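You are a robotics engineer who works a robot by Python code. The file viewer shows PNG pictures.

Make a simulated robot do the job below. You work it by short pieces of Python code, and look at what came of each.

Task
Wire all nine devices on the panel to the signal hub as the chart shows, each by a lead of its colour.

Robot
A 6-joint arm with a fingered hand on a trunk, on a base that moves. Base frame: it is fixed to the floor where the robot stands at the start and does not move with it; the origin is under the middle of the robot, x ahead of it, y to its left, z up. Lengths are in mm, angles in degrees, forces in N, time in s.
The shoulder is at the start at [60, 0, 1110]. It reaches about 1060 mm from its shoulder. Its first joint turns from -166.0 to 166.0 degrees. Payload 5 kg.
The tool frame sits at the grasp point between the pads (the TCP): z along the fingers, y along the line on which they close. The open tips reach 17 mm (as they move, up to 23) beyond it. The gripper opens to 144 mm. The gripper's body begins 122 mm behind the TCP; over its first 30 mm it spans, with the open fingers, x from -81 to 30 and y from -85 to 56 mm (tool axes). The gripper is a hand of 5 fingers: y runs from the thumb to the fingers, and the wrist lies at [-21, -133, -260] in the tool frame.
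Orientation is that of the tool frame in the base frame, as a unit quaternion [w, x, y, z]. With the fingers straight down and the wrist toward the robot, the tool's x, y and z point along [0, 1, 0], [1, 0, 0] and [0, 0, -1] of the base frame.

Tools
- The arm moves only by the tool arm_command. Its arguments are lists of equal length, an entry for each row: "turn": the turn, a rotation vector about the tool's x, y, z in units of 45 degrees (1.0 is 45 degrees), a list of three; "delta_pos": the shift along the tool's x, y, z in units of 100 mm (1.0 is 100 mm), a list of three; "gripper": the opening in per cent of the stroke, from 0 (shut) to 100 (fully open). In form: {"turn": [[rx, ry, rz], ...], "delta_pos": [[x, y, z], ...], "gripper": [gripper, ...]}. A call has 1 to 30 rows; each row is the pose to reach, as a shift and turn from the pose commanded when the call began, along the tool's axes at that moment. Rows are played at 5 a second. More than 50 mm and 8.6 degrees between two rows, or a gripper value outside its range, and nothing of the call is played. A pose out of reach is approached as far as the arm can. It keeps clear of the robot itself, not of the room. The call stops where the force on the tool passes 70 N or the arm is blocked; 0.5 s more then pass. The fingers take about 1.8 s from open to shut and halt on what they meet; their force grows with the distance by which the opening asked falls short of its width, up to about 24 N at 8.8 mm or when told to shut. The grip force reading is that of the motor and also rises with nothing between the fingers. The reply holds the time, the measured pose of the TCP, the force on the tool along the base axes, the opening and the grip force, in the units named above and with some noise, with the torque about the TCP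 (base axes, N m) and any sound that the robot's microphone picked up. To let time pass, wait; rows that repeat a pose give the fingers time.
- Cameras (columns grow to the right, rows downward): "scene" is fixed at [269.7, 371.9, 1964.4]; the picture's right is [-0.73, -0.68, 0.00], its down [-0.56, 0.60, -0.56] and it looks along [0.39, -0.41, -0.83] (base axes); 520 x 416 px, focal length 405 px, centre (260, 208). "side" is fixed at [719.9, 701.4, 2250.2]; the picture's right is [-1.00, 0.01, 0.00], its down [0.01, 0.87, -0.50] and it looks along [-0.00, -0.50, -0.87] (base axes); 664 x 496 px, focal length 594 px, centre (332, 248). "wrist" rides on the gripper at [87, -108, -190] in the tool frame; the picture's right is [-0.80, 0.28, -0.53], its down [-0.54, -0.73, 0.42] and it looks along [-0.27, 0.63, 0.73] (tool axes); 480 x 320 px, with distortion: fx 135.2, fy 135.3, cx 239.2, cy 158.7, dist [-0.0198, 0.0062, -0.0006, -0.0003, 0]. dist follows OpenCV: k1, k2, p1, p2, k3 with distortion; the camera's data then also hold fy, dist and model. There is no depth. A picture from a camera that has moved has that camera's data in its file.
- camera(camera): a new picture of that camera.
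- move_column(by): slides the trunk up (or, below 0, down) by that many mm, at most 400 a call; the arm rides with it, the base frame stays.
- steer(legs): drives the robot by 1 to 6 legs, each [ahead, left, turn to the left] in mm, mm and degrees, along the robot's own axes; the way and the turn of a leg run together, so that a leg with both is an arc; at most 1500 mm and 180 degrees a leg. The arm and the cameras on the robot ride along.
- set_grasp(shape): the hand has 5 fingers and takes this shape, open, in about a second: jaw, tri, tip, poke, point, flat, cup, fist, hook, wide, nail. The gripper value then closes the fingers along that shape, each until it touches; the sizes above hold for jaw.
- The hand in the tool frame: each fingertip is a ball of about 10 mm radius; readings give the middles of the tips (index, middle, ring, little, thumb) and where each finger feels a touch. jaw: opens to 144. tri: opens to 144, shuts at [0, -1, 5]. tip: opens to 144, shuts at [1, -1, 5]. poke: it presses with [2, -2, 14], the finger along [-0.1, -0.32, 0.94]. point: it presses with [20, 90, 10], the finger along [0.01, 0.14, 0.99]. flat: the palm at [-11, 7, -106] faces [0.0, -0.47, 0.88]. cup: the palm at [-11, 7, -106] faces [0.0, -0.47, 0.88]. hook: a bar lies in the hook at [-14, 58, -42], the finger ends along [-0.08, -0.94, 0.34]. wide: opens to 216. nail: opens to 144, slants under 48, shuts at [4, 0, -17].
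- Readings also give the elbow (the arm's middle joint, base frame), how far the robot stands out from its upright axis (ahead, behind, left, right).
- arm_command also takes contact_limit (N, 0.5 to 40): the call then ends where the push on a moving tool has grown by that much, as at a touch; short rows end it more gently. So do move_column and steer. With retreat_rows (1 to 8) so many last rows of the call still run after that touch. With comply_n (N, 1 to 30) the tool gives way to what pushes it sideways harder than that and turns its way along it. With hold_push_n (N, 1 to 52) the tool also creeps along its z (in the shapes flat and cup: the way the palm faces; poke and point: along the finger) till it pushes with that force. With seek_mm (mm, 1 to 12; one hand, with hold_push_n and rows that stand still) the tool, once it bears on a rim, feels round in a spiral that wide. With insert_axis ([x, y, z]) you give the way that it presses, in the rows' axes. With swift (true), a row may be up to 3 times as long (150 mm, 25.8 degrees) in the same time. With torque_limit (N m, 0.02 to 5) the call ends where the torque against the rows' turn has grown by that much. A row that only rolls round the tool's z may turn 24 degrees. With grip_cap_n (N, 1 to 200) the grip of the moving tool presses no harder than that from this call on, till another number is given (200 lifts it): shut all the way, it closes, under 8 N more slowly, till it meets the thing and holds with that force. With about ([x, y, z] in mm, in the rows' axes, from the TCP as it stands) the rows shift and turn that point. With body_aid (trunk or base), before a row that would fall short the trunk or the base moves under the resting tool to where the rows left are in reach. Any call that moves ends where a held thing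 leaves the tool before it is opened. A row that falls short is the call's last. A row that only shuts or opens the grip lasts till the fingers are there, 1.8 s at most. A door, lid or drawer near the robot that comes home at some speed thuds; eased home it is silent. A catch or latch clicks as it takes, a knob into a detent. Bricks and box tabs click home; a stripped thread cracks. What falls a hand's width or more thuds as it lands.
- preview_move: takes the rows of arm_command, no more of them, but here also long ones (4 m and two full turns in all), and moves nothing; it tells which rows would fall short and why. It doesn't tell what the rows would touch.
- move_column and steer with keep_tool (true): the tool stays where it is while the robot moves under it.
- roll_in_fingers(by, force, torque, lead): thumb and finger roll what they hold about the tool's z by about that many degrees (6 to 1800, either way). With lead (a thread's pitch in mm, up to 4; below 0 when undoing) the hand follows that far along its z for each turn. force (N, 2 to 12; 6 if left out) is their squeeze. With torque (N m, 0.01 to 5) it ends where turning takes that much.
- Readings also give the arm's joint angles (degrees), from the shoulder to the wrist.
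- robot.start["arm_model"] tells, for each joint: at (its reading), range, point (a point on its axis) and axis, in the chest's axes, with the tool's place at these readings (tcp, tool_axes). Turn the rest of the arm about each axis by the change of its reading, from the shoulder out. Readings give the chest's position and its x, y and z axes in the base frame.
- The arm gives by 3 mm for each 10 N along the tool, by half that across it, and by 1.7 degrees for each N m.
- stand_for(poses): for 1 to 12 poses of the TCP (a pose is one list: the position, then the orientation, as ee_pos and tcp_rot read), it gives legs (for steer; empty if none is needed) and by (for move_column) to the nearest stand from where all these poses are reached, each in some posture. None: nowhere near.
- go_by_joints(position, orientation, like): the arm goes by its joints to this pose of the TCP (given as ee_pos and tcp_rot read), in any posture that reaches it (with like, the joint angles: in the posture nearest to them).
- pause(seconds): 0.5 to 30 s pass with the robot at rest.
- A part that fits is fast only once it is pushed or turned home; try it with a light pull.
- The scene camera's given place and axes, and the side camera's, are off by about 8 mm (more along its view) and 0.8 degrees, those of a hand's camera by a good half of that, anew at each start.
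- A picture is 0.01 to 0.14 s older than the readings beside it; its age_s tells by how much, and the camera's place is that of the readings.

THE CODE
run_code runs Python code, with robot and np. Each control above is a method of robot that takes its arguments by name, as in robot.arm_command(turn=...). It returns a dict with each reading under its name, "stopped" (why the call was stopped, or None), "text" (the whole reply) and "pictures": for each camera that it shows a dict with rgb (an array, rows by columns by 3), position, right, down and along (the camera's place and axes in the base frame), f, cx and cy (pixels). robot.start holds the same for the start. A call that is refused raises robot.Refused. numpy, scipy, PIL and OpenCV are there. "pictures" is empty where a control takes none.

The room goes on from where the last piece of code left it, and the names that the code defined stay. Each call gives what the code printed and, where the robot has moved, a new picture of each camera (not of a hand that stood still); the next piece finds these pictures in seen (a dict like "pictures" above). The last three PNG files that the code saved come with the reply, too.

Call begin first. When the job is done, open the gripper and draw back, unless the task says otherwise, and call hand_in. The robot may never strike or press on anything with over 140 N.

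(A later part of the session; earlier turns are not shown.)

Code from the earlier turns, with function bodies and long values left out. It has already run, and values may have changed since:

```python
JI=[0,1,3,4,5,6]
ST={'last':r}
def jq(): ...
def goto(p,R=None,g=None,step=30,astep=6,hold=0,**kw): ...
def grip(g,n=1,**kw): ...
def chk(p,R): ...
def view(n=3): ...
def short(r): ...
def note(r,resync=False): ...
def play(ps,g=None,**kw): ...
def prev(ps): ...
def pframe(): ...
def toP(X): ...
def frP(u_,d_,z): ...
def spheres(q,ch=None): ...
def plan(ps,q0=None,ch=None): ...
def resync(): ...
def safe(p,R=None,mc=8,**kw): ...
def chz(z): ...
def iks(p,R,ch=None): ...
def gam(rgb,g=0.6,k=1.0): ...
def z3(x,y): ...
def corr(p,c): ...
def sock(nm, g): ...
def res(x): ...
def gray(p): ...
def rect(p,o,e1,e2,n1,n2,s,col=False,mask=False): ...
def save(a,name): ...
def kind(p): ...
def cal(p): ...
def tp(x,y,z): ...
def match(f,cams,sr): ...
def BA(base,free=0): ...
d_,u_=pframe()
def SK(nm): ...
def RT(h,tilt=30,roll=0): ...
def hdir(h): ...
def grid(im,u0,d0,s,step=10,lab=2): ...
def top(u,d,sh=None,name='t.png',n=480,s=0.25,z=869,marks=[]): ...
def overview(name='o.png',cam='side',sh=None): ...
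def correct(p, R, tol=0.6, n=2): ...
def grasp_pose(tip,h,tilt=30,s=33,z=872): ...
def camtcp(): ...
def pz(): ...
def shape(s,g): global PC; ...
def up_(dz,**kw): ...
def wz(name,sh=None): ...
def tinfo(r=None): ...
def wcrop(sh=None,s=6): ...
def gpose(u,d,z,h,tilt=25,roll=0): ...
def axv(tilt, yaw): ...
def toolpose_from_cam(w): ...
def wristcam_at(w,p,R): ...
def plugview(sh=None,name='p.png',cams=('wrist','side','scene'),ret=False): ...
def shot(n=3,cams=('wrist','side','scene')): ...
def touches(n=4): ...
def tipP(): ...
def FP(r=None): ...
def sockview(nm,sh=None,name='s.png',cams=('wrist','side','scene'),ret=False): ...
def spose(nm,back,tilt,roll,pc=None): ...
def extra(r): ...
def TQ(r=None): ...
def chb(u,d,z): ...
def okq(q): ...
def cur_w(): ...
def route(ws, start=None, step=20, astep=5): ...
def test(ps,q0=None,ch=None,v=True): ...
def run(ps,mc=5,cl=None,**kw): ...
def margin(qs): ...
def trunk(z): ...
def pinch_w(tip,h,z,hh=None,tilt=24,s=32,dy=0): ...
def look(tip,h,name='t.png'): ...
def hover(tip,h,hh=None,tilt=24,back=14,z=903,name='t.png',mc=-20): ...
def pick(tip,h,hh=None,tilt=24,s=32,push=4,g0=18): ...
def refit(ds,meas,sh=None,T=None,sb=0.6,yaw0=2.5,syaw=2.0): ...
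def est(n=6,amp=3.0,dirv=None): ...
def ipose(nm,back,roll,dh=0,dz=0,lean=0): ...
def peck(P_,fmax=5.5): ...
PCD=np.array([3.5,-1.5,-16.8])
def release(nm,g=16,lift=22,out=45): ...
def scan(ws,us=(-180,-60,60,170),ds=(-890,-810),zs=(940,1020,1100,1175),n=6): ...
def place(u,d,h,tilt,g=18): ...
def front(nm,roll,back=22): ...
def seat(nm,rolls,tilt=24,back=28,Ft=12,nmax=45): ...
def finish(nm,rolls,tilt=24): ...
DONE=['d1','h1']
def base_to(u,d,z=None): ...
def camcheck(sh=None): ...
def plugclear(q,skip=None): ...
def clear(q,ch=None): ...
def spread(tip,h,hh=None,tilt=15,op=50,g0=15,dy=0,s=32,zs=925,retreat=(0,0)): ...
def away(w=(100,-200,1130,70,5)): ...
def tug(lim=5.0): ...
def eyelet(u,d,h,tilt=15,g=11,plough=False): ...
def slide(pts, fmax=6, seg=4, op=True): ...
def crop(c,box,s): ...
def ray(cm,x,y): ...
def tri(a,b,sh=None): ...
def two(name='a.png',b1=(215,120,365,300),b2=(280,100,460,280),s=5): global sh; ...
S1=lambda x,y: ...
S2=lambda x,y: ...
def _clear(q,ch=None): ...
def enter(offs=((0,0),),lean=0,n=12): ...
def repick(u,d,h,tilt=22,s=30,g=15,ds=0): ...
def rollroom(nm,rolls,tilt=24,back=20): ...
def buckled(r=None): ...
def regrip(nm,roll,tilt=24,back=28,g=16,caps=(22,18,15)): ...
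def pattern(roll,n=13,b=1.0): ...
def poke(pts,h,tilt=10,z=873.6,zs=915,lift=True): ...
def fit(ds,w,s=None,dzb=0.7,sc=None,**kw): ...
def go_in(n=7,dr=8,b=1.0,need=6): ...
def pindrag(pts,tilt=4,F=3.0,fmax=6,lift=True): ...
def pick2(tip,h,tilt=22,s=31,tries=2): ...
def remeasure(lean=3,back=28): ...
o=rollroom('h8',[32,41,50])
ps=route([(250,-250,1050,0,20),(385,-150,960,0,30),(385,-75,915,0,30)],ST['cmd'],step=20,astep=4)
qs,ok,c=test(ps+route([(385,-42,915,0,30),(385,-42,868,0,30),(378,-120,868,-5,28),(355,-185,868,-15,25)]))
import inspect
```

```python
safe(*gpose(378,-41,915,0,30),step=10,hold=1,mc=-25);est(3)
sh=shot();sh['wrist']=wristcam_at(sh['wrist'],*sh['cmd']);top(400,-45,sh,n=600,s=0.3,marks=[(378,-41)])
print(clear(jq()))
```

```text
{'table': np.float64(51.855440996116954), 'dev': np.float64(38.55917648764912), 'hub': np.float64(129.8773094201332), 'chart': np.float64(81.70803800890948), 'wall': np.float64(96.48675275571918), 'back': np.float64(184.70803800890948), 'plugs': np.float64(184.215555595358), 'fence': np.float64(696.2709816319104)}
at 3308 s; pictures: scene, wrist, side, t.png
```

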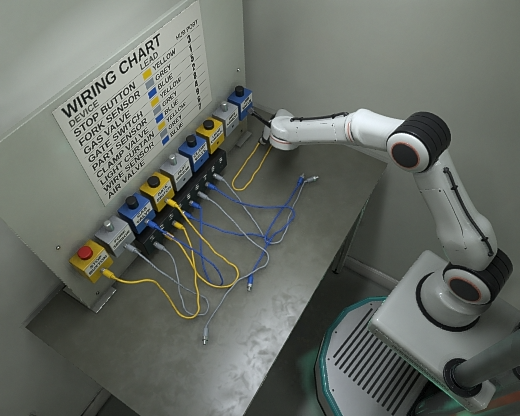

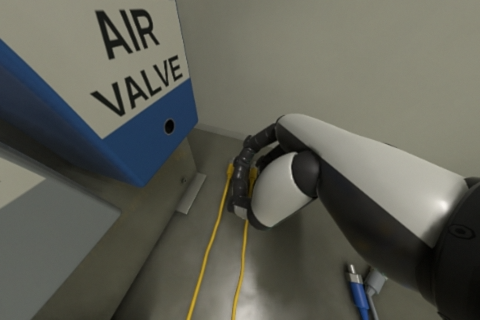

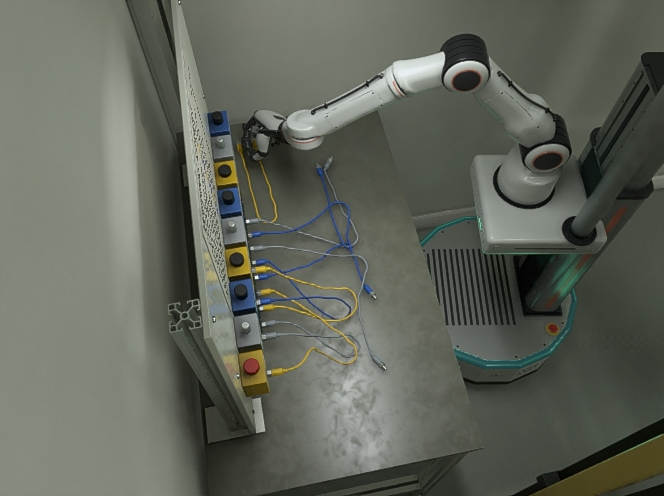

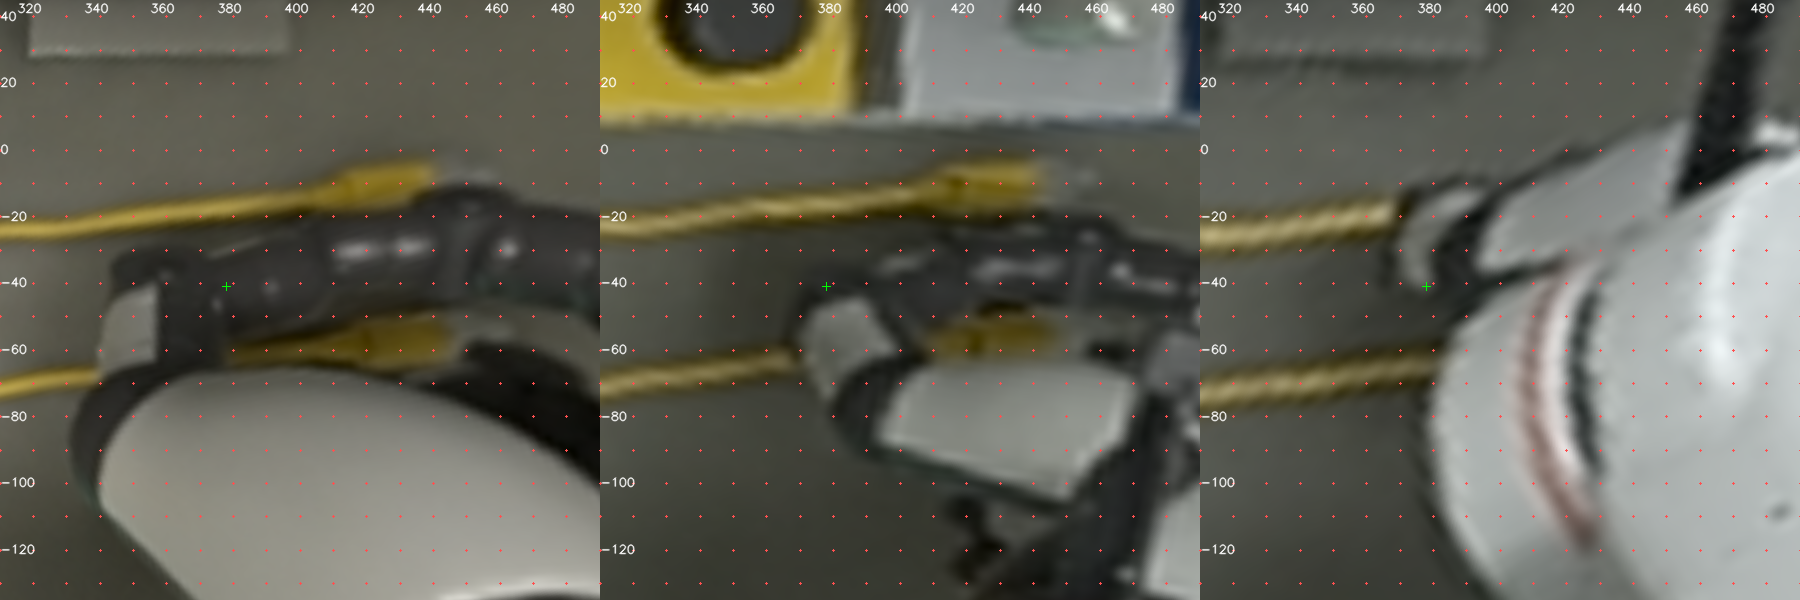

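```python
if eyelet(378,-39,0,tilt=30,plough=True):
    slide([(378,-120,-5),(365,-165,-12)],op=False)
    sh=shot();sh['wrist']=wristcam_at(sh['wrist'],*sh['cmd']);top(380,-130,sh,n=600,s=0.5)
```

```text
down [378.9 -38.9 870.7] None
w 0.0 gf 7.9 tips [4.4, 5.7, -15.6] [3.0, -10.1, -19.1] touch None None [] F [0.36, 0.05, 3.44] 
[379.2 -39.1 870.8]
F [ 1.4 -0.7  3.5]
[[-0.3, 1.1, 3.2], [-0.2, 0.9, 1.2], [-0.9, 1.6, 2.4], [-0.3, 0.5, 4.3], [-0.1, 0.1, 0.1]] dz 1.0000000000000002 [ 363.4 -165.8  872.4]
at 3322 s; pictures: scene, wrist, side, t.png
```

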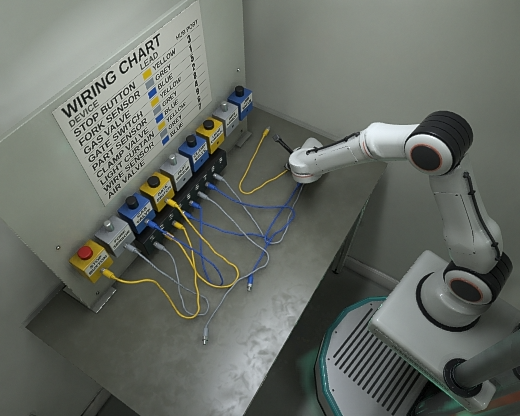

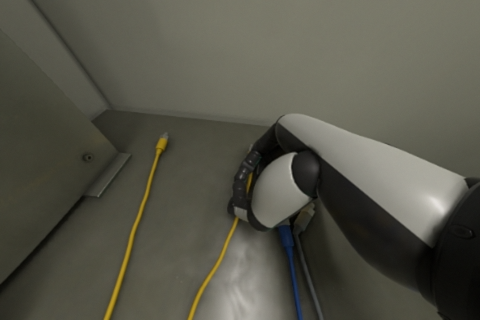

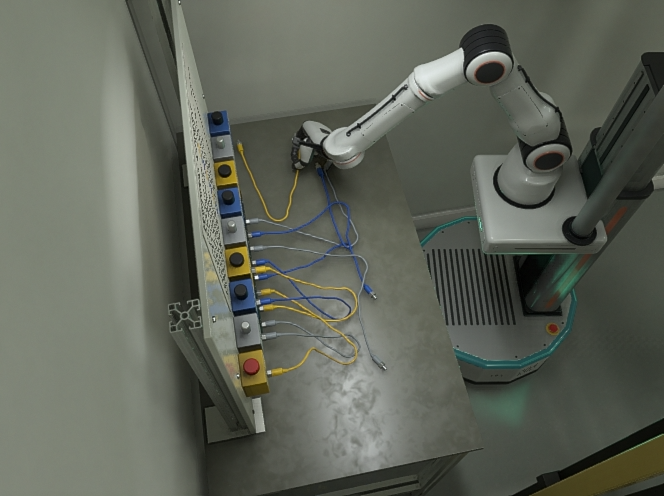

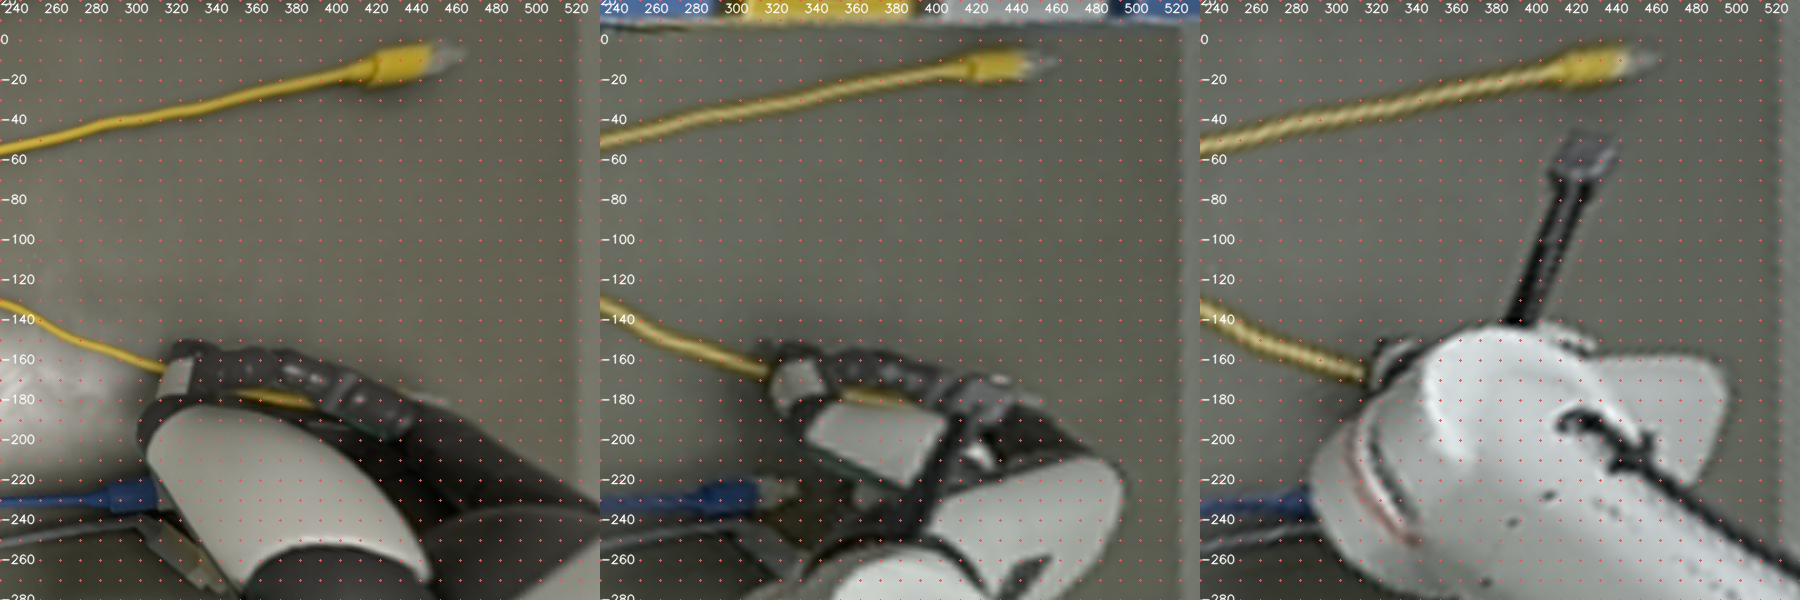

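```python
goto(*gpose(364,-160,873,-12,30));up_(40,step=8);safe(*gpose(340,-130,930,-12,30),step=12,hold=1,mc=-25);est(3)
sh=shot();sh['wrist']=wristcam_at(sh['wrist'],*sh['cmd']);top(380,-180,sh,n=600,s=0.35)
```

```text
at 3329 s; pictures: scene, wrist, side, t.png
```

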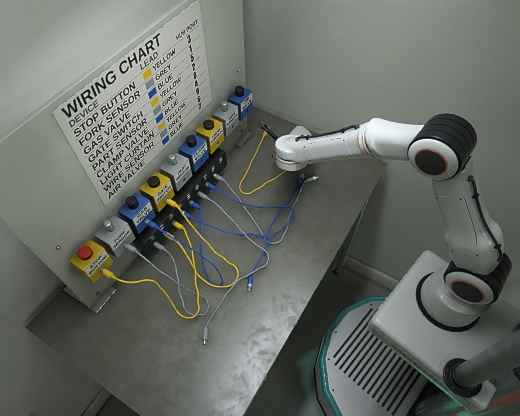

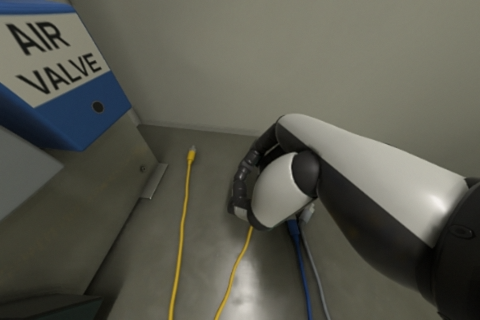

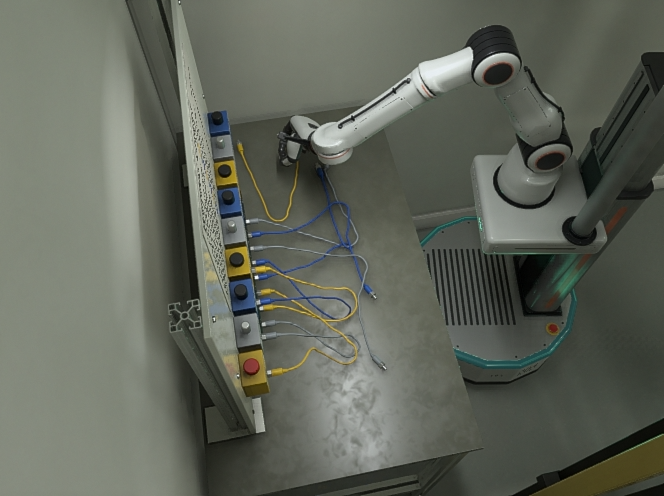

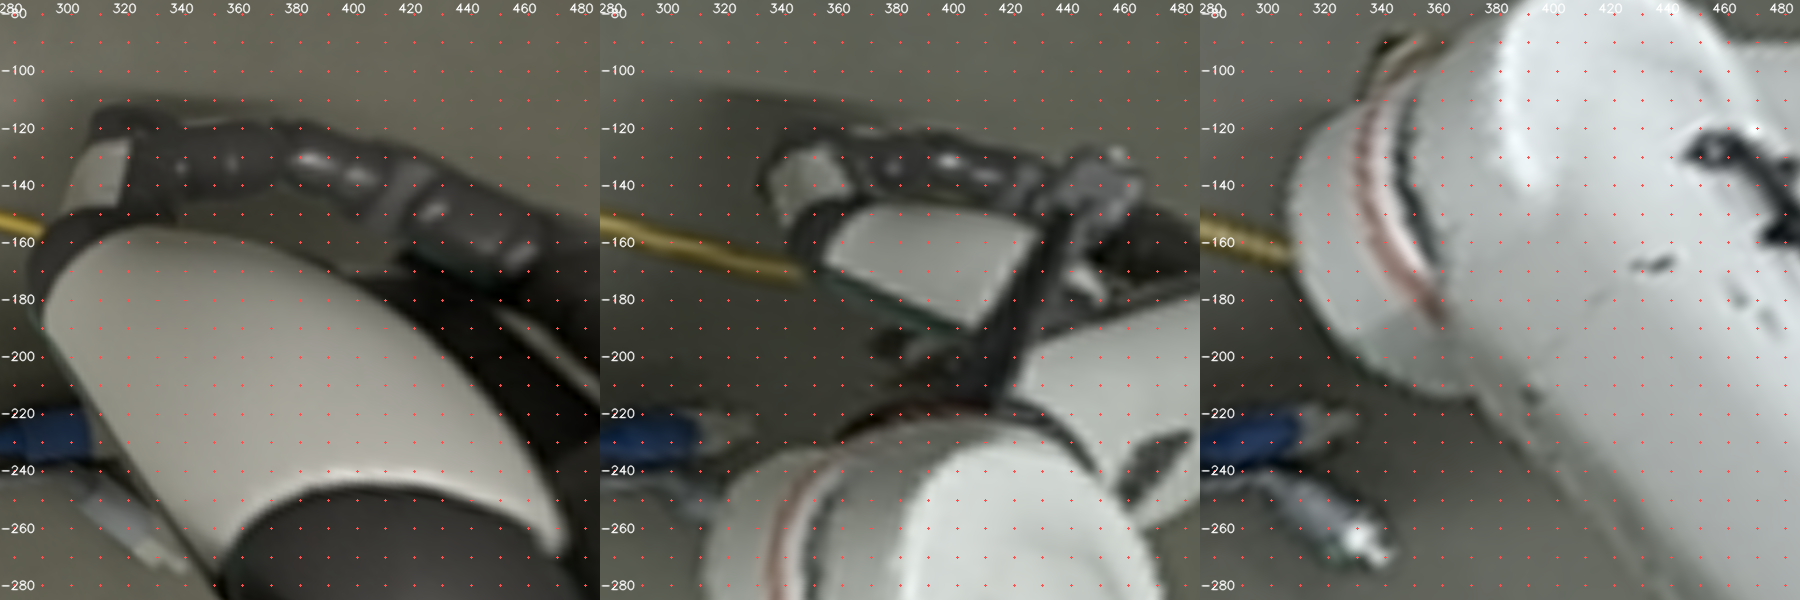

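```python
run(route([(370,-250,950,-20,28)],ST['cmd'],step=15),mc=0);est(3)
sh=shot();sh['wrist']=wristcam_at(sh['wrist'],*sh['cmd']);top(380,-180,sh,n=600,s=0.35)
```

```text
at 3334 s; pictures: scene, wrist, side, t.png
```

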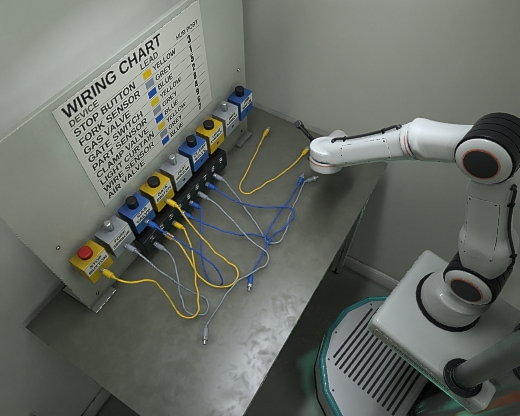

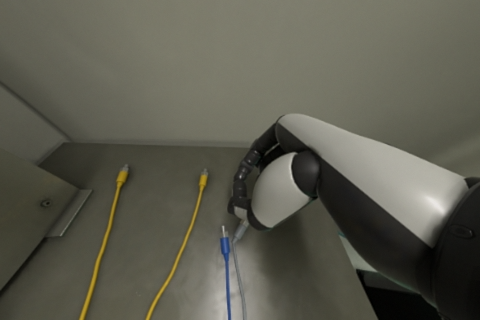

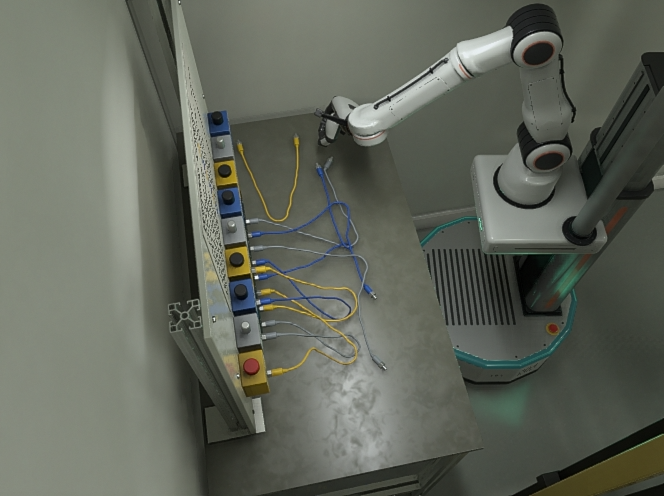

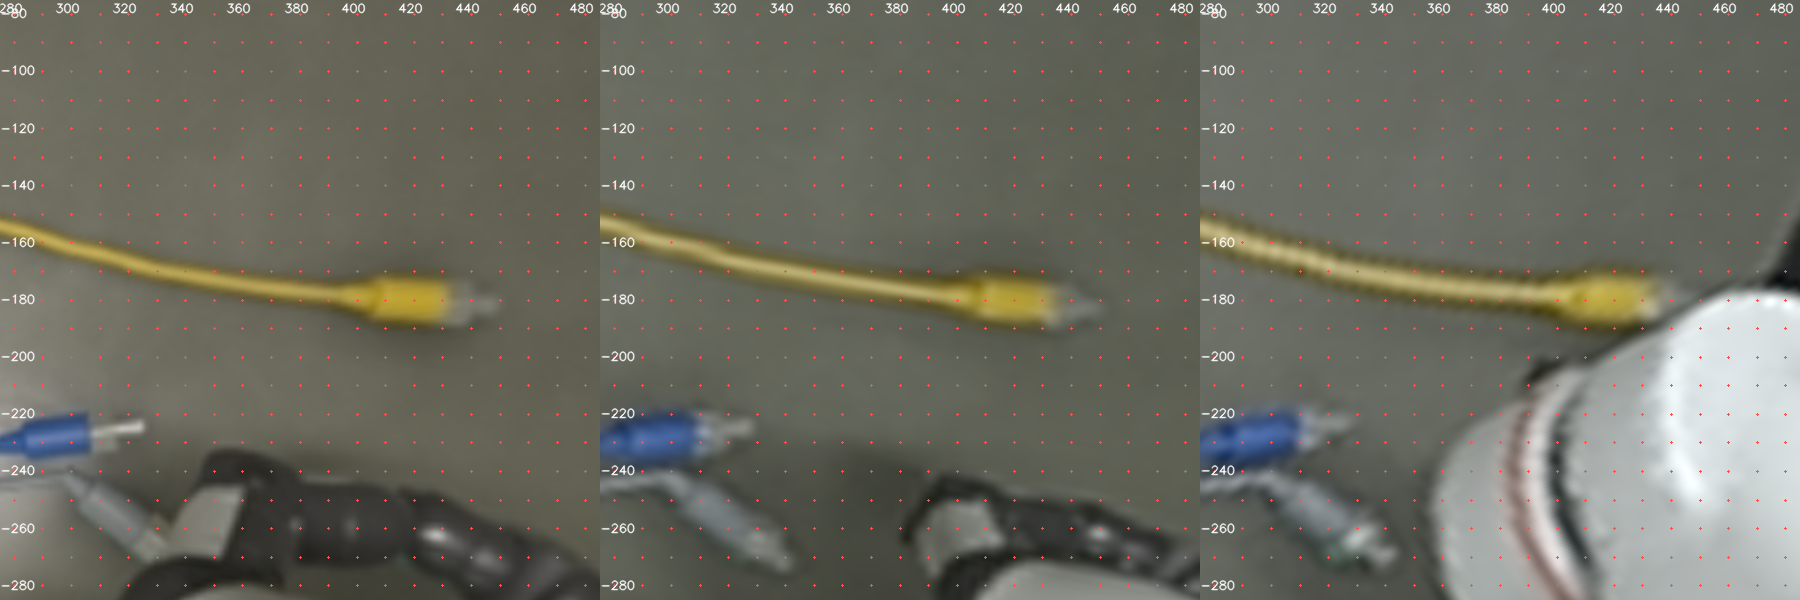

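```python
tip=(451,-182)
for h in (-92,-80,-65):
    w=pinch_w(tip,h,872,None,25,31);print(h,np.round(w))
    o=scan([pinch_w(tip,h,930,None,25,31),w],us=(-60,60,170),ds=(-890,-810),zs=(970,1080,1175),n=4)
    qs,ok,c=test(route([pinch_w(tip,h,950,None,25,31),w],ST['cmd']))
print(jq()[JI].round())
```

```text
-92 [ 420. -181.  872.  -92.   25.    0.]
(20, 170, -810, 1080, [-1.0, 57.0, 53.0, -76.0, 135.0, 132.0], [-1.0, 61.0, 54.0, -70.0, 127.0, 139.0])
(19, 170, -810, 1175, [-1.0, 64.0, 53.0, -67.0, 123.0, 143.0], [-1.0, 70.0, 51.0, -64.0, 118.0, 147.0])
(19, 60, -810, 1175, [7.0, 71.0, 40.0, -74.0, 126.0, 131.0], [7.0, 77.0, 37.0, -72.0, 122.0, 135.0])
(18, 60, -810, 1080, [7.0, 64.0, 39.0, -83.0, 137.0, 119.0], [7.0, 68.0, 41.0, -77.0, 130.0, 127.0])
err 0.0 step 14 {'table': 8, 'dev': -11, 'hub': 97, 'chart': 36, 'wall': 101, 'back': 139, 'plugs': 168, 'fence': 681} 
   min [ -2.  17.  32. -92.  59. 110.] max [  3.  71. 116. -70. 151. 141.] end [  3.  71.  36. -80. 137. 125.]
-80 [ 420. -187.  872.  -80.   25.    0.]
(31, 60, -810, 1080, [6.0, 54.0, 58.0, -74.0, 116.0, 128.0], [6.0, 58.0, 59.0, -71.0, 110.0, 135.0])
(24, 170, -810, 1080, [-3.0, 49.0, 67.0, -71.0, 119.0, 136.0], [-3.0, 53.0, 67.0, -67.0, 112.0, 142.0])
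(24, 60, -810, 1175, [6.0, 61.0, 59.0, -69.0, 107.0, 138.0], [6.0, 67.0, 57.0, -67.0, 103.0, 142.0])
(23, 60, -810, 970, [6.0, 49.0, 51.0, -85.0, 132.0, 112.0], [6.0, 51.0, 56.0, -78.0, 123.0, 121.0])
err 0.0 step 8 {'table': 8, 'dev': 23, 'hub': 96, 'chart': 70, 'wall': 110, 'back': 173, 'plugs': 152, 'fence': 681} 
   min [ -2.  17.  54. -77.  59. 125.] max [  2.  60. 116. -71. 125. 141.] end [  2.  60.  56. -71. 115. 134.]
-65 [ 423. -195.  872.  -65.   25.    0.]
(40, 60, -810, 970, [5.0, 38.0, 70.0, -76.0, 109.0, 118.0], [5.0, 40.0, 74.0, -73.0, 103.0, 126.0])
(38, -60, -810, 1080, [15.0, 52.0, 62.0, -72.0, 95.0, 122.0], [15.0, 56.0, 63.0, -71.0, 90.0, 128.0])
(37, -60, -810, 970, [15.0, 46.0, 55.0, -77.0, 107.0, 109.0], [15.0, 49.0, 60.0, -74.0, 100.0, 117.0])
(34, 170, -810, 970, [-4.0, 34.0, 76.0, -75.0, 115.0, 124.0], [-4.0, 37.0, 80.0, -71.0, 108.0, 132.0])
err 0.0 step 6 {'table': 8, 'dev': 66, 'hub': 118, 'chart': 113, 'wall': 96, 'back': 216, 'plugs': 152, 'fence': 681} 
   min [ -1.  17.  72. -77.  59. 130.] max [  1.  50. 116. -69. 104. 141.] end [  1.  50.  74. -69.  96. 138.]
[ -1.  14. 120. -79.  55. 142.]
at 3334 s; pictures: none, as the robot has not moved
```

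```python
poke([(441,-210),(440,-190),(434,-170)],-20)
up_(20);shape('nail',18)
run(route([(370,-260,950,-30,28)],ST['cmd'],step=15),mc=0);est(3)
sh=shot();sh['wrist']=wristcam_at(sh['wrist'],*sh['cmd']);top(400,-170,sh,n=600,s=0.25)
```

```text
poke down [ 442.4 -211.6  870.6] [[-5.1, 4.5, 14.4], None, None, None, None]
(440, -190) [-0.2 -0.7  0.5] 
(434, -170) [-0.4 -0.8 -0.7]
at 3359 s; pictures: scene, wrist, side, t.png
```

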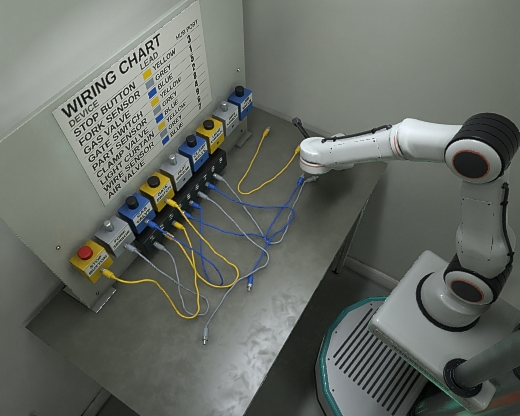

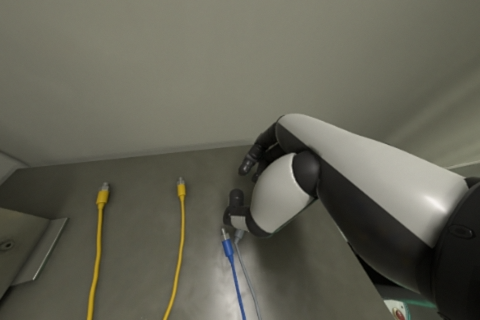

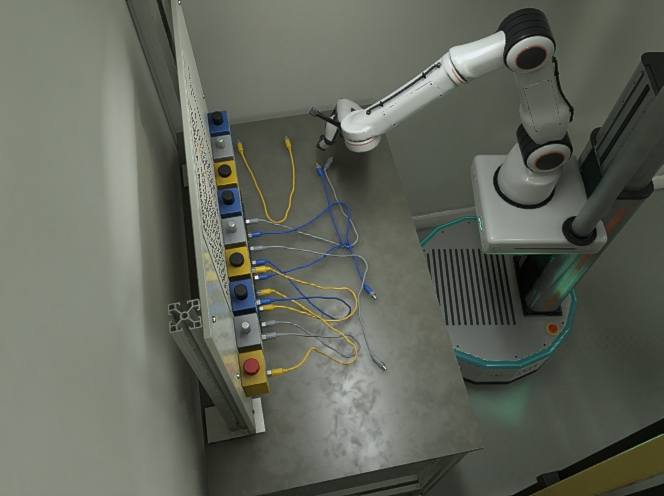

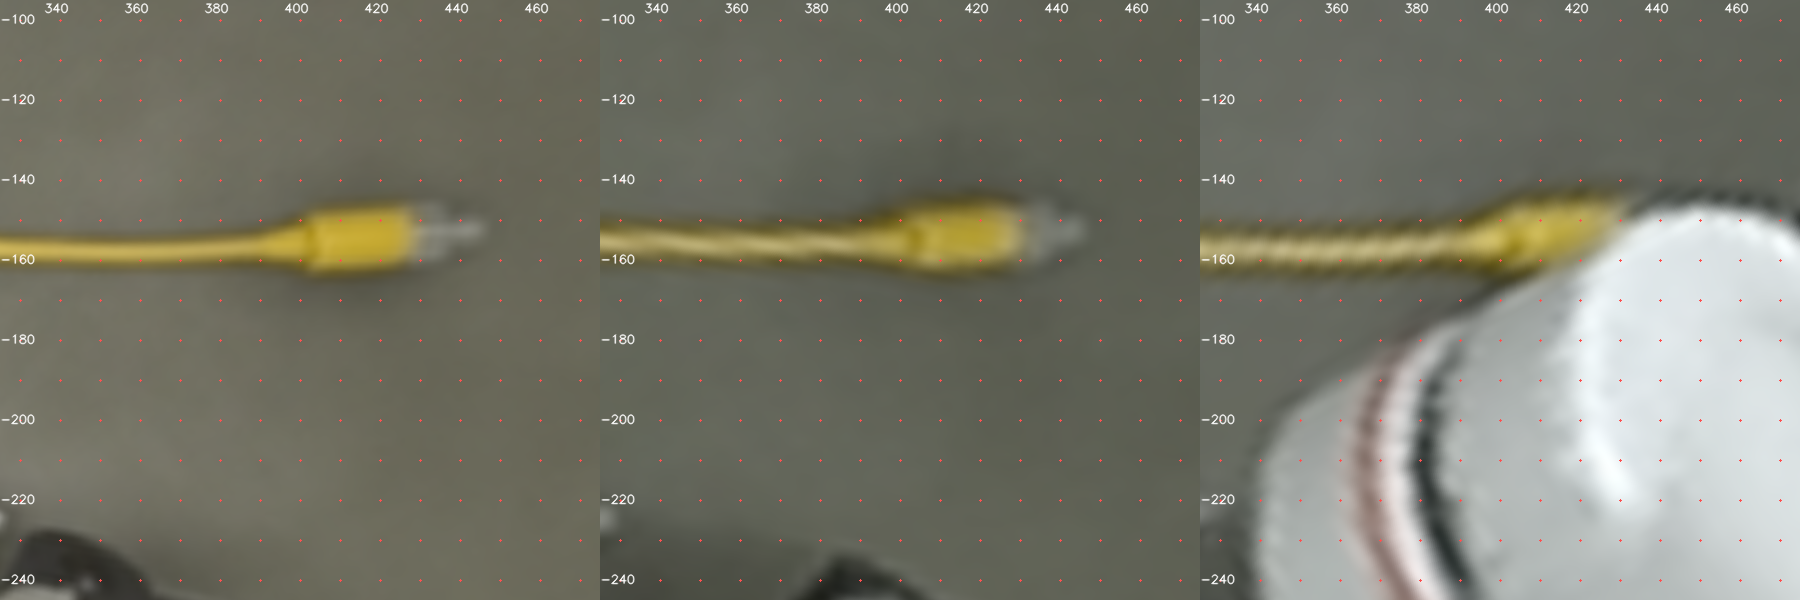

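```python
tip=(447,-152.7);h=-86.5
for hh in (-86,-80,-74,-68):
  for tl in (25,15):
    w=pinch_w(tip,h,872,hh,tl,31)
    qs,ok,c=test(route([pinch_w(tip,h,950,hh,tl,31),w],ST['cmd']),v=False);print(hh,tl,ok,c,qs[-1][JI].round())
```

```text
-86 25 True {'table': 8, 'dev': -24, 'hub': 82, 'chart': 23, 'wall': 116, 'back': 126, 'plugs': 155, 'fence': 680} [  1.  75.  28. -84. 138. 118.]
-86 15 False {'table': 8, 'dev': -22, 'hub': 120, 'chart': 24, 'wall': 54, 'back': 127, 'plugs': 189, 'fence': 680} [  4.  84.   8. -98. 162.  88.]
-80 25 True {'table': 8, 'dev': -10, 'hub': 79, 'chart': 37, 'wall': 114, 'back': 140, 'plugs': 147, 'fence': 680} [  1.  68.  41. -77. 125. 126.]
-80 15 False {'table': 9, 'dev': -16, 'hub': 114, 'chart': 31, 'wall': 95, 'back': 134, 'plugs': 186, 'fence': 681} [  3.  72.  30. -78. 136. 108.]
-74 25 True {'table': 8, 'dev': 6, 'hub': 80, 'chart': 53, 'wall': 110, 'back': 156, 'plugs': 140, 'fence': 680} [  0.  63.  50. -73. 115. 129.]
-74 15 True {'table': 9, 'dev': -4, 'hub': 110, 'chart': 43, 'wall': 107, 'back': 146, 'plugs': 178, 'fence': 681} [  3.  67.  40. -73. 124. 114.]
-68 25 True {'table': 8, 'dev': 23, 'hub': 85, 'chart': 70, 'wall': 106, 'back': 173, 'plugs': 137, 'fence': 681} [ -0.  59.  58. -72. 107. 132.]
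-68 15 True {'table': 9, 'dev': 9, 'hub': 109, 'chart': 56, 'wall': 101, 'back': 159, 'plugs': 172, 'fence': 681} [  2.  62.  49. -70. 116. 116.]
at 3359 s; pictures: none, as the robot has not moved
```

```python
def rr(nm,extra,rolls,base,tilt=24,back=20):
    D0=list(DONE);DONE.extend(extra);ST['skip']=nm;ch=chb(*base)
    try:
        for rl in rolls:
            R=RT(0,tilt,rl);p=SK(nm)-d_*back-R@PCD;L=iks(p,R,ch)
            if not L: print(nm,rl,'no ik');continue
            q=L[0];Sp=spheres(q,ch);Y=toP(Sp[:,:3]);m=1e9
            for o in DONE:
                if o==nm: continue
                S=toP(SK(o));dd=np.clip(Y[:,1],-50,0);dist=np.linalg.norm(Y-np.c_[np.full(len(Y),S[0]),dd,np.full(len(Y),S[2])],axis=1)-Sp[:,3]-8
                if dist.min()<m: m=dist.min();w=o
            print(nm,rl,round(m),w,{k:round(v) for k,v in _clear(q,ch).items() if k in('dev','chart')})
    finally:
        DONE[:]=D0;ST['skip']=None
rr('d5',['h9','d7','d8','d9'],[-10,0,10,22,32,42],(-30,-825,1170))
rr('d6',['h9','d7','d8','d9','d5'],[-10,0,10,22,32,42],(50,-825,1170))
rr('d6',['h9','d5'],[10,22,32,42],(50,-825,1170))
```

```text
d5 -10 20 d4 {'dev': 12, 'chart': 44}
d5 0 23 d4 {'dev': 12, 'chart': 43}
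d5 10 27 d4 {'dev': 12, 'chart': 44}
d5 22 34 d4 {'dev': 12, 'chart': 44}
d5 32 41 d4 {'dev': 12, 'chart': 44}
d5 42 48 d4 {'dev': 12, 'chart': 43}
d6 -10 20 d5 {'dev': 12, 'chart': 44}
d6 0 19 d7 {'dev': 12, 'chart': 44}
d6 10 7 d7 {'dev': 12, 'chart': 43}
d6 22 -4 d7 {'dev': 12, 'chart': 44}
d6 32 -4 d7 {'dev': 12, 'chart': 44}
d6 42 -3 d7 {'dev': 12, 'chart': 43}
d6 10 27 d5 {'dev': 12, 'chart': 43}
d6 22 34 d5 {'dev': 12, 'chart': 44}
d6 32 41 d5 {'dev': 12, 'chart': 44}
d6 42 48 d5 {'dev': 12, 'chart': 43}
at 3359 s; pictures: none, as the robot has not moved
```

```python
tip=(447,-152.7);h=-86.5;hh=-69
run(route([(400,-200,950,-55,25),pinch_w(tip,h,903,hh,25,31)],ST['cmd']));est(3)
ok=pick(tip,h,hh,25,31);print(ok)
if ok:
    grip(0,3,grip_cap_n=18);tinfo()
    ST['T']=touches(3);sh=shot(4);plugview()
```

```text
down [None, None, None, None, [-1.4, -16.7, -5.0]] [ 416.2 -154.4  871.7]
w 9.6 gf 7.1 tips [5.3, 13.5, -16.2] [4.2, -16.4, -18.7] touch [5.7, 6.3, -14.9] [0.5, -11.5, -14.0] [] F [-0.28, 0.94, 4.47] 
w 6.7 gf 10.6 tips [3.4, 12.4, -15.2] [3.3, -16.8, -17.8] touch [4.0, 6.5, -13.9] [1.8, -8.0, -15.5] [] F [0.01, 0.23, -0.43] 
True
w 6.7 gf 8.0 tips [3.4, 12.4, -15.2] [3.3, -16.8, -17.8] touch [3.8, 5.9, -14.0] [1.7, -8.4, -16.3] [] F [-0.44, 0.08, -0.34]
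at 3381 s; pictures: scene, wrist, side, p.png
```

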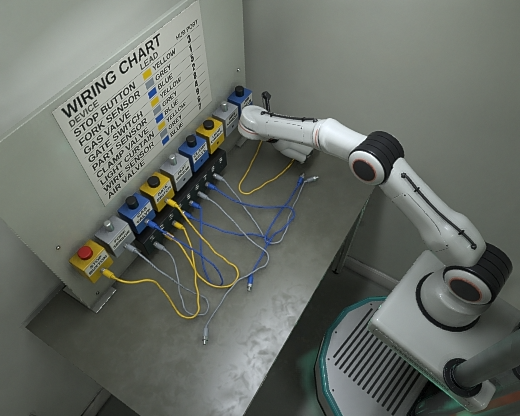

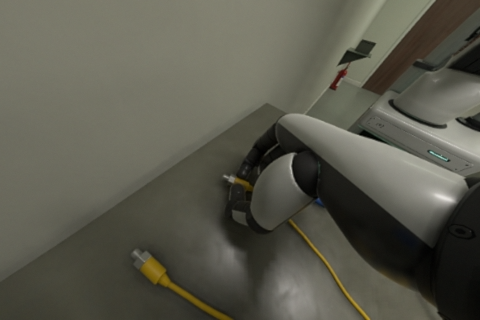

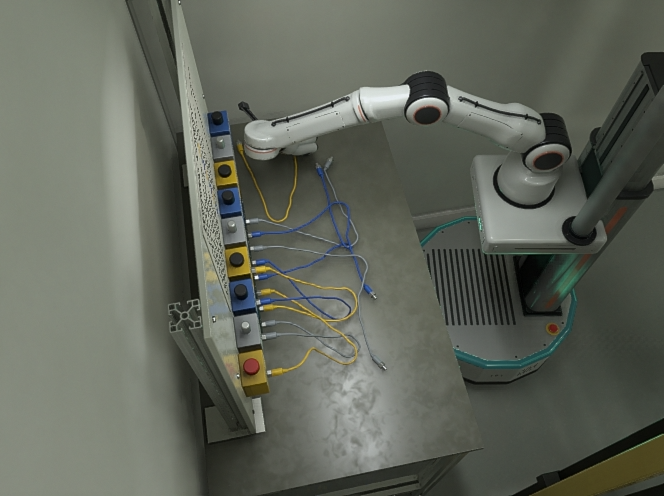

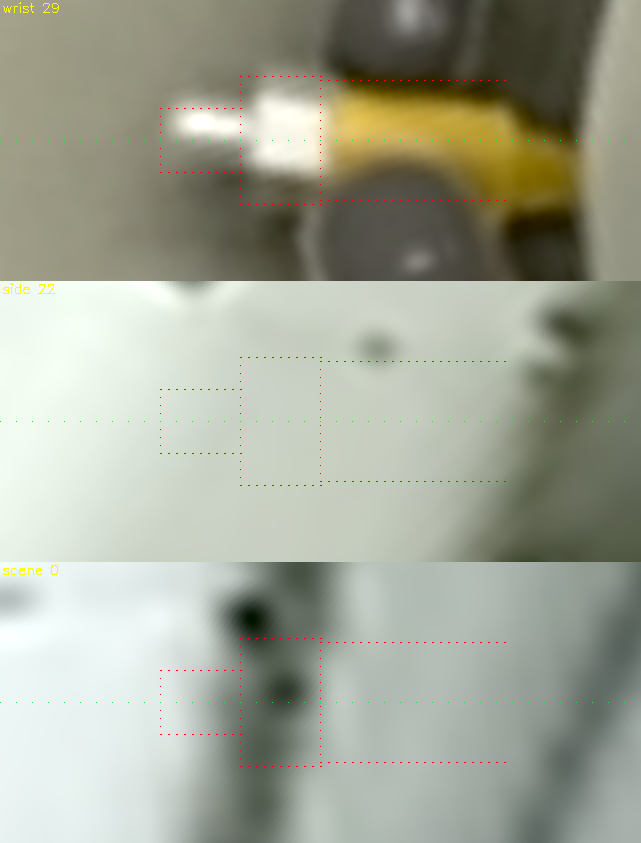

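```python
ws=[(416,-160,950,-65,25),(410,-220,1080,-35,25),(400,-300,1220,-10,30),(400,-370,1330,0,35)]
ps=route(ws,ST['cmd']);qs,ok,c=test(ps);print(ok)
for i in range(0,len(ps),4): print(toP(ps[i][0]).round(),qs[i][JI].round())
```

```text
err 0.0 step 6 {'table': 38, 'dev': 26, 'hub': 109, 'chart': 71, 'wall': 75, 'back': 174, 'plugs': 160, 'fence': 610} 
   min [ -1. -25.  58. -74.  62.  60.] max [ 20.  56. 110. -37. 110. 129.] end [ 20. -25. 107. -37.  62.  60.]
False
[ 421. -155.  885.] [ -0.  56.  58. -73. 109. 129.]
[ 419. -166.  949.] [ -0.  45.  67. -73. 106. 125.]
[ 415. -195. 1014.] [ -0.  29.  85. -72.  92. 122.]
[ 411. -225. 1079.] [  1.  14.  97. -70.  81. 114.]
[ 406. -260. 1141.] [  4.  -0. 106. -67.  72. 105.]
[ 401. -295. 1204.] [  8. -12. 110. -58.  64.  89.]
[ 401. -334. 1267.] [ 14. -21. 109. -47.  62.  74.]
at 3381 s; pictures: none, as the robot has not moved
```

```python
run(route(ws[:2],ST['cmd'],step=15,astep=4));tinfo()
base_to(110,-940,1175)
ws2=[ws[1],(400,-300,1220,-10,30),(400,-370,1330,0,35)]
ps=route(ws2,ST['cmd'],step=15,astep=4);qs,ok,c=test(ps);print(ok)
if ok:
    run(ps);tinfo()
sh=shot();overview()
```

```text
w 7.0 gf 8.5 tips [4.5, 12.3, -15.8] [3.5, -14.9, -17.8] touch [4.4, 6.5, -13.5] [1.8, -7.5, -16.0] [] F [0.0, 0.3, 0.1] 
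base [ 111.9 -941.5    0. ] -0.2  {}
err 0.0 step 4 {'table': 216, 'dev': 188, 'hub': 276, 'chart': 183, 'wall': 75, 'back': 286, 'plugs': 313, 'fence': 658} 
   min [ -1. -12.  76. -71.  50.  83.] max [ 12.  39. 109. -47.  83. 119.] end [ 12. -12. 109. -47.  50.  83.]
True
w 6.8 gf 7.6 tips [4.5, 12.3, -15.8] [3.7, -17.4, -18.6] touch [4.3, 4.8, -13.7] [2.6, -7.8, -15.4] [] F [-0.3, -0.1, 0.2]
at 3395 s; pictures: scene, wrist, side, o.png
```

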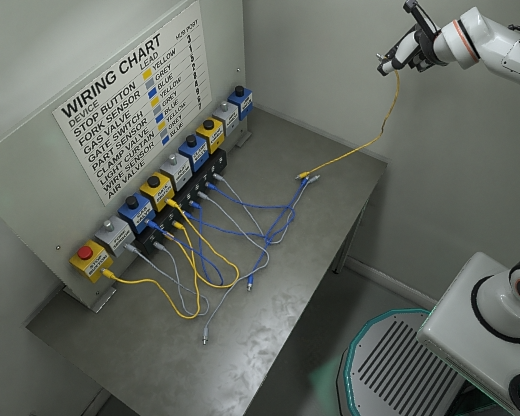

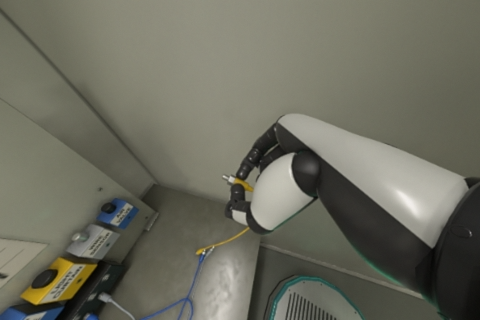

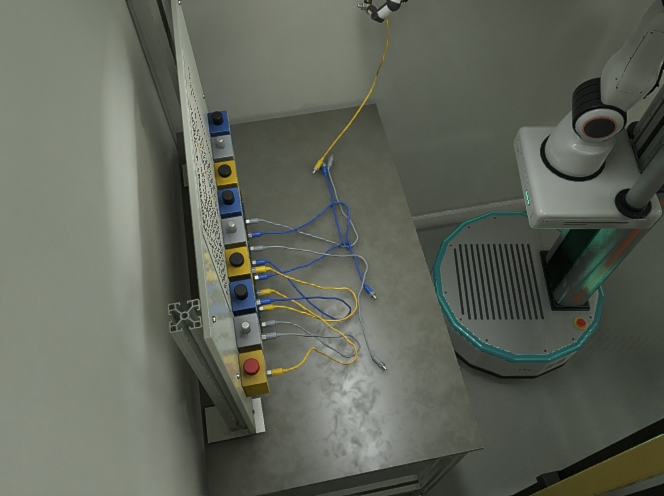

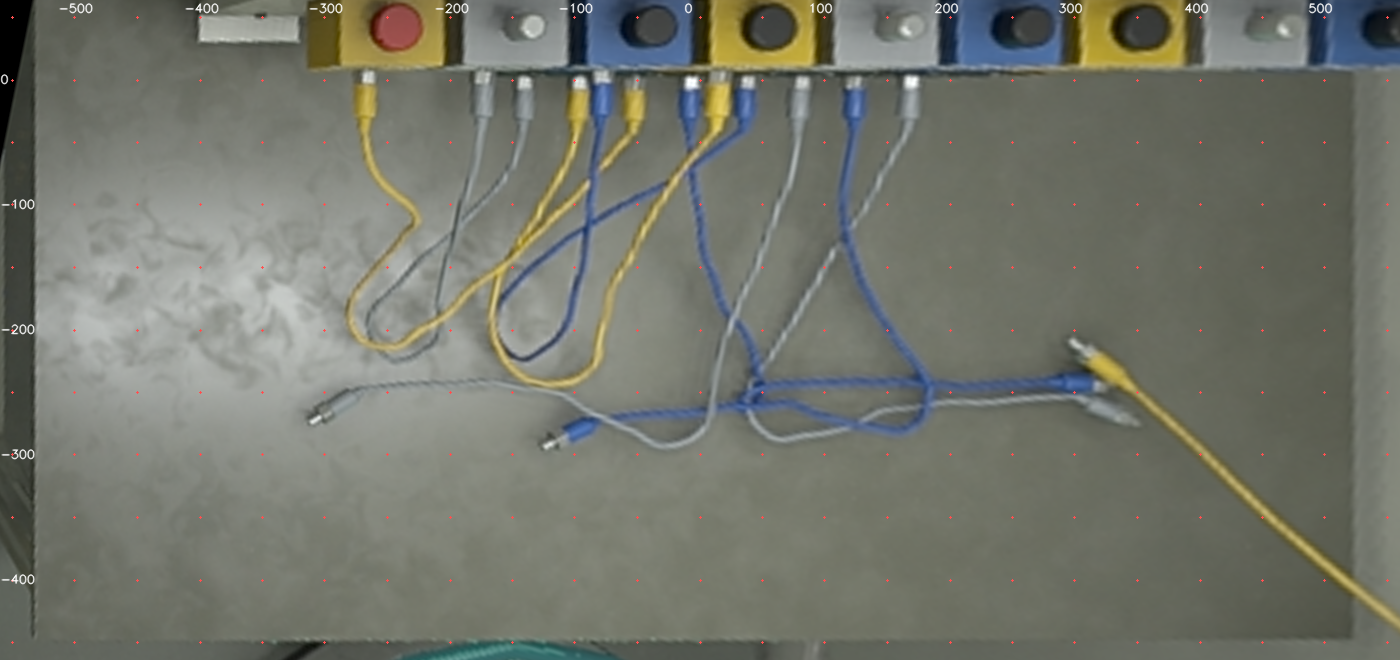

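```python
ws=[(400,-370,1330,0,35),(370,-300,1400,0,35),(370,-270,1465,0,35),(430,-170,1465,0,35)]
ps=route(ws,ST['cmd'],step=12,astep=4);qs,ok,c=test(ps);print(ok)
if ok:
    run(ps);note(robot.pause(seconds=1.5));tinfo()
two(b1=(230,0,430,220),b2=(220,0,420,220),s=4)
```

```text
err 0.0 step 5 {'table': 459, 'dev': 384, 'hub': 531, 'chart': 211, 'wall': 45, 'back': 314, 'plugs': 556, 'fence': 658} 
   min [  4. -12.  38. -52.  50.  59.] max [ 12.  30. 109. -47.  84.  83.] end [  7.  30.  38. -51.  84.  59.]
True
w 6.3 gf 8.3 tips [4.5, 12.3, -15.8] [4.3, -16.3, -18.0] touch [4.1, 4.7, -13.7] [3.6, -7.3, -15.1] [] F [-0.11, 0.04, -0.5]
at 3403 s; pictures: scene, wrist, side, a.png
```

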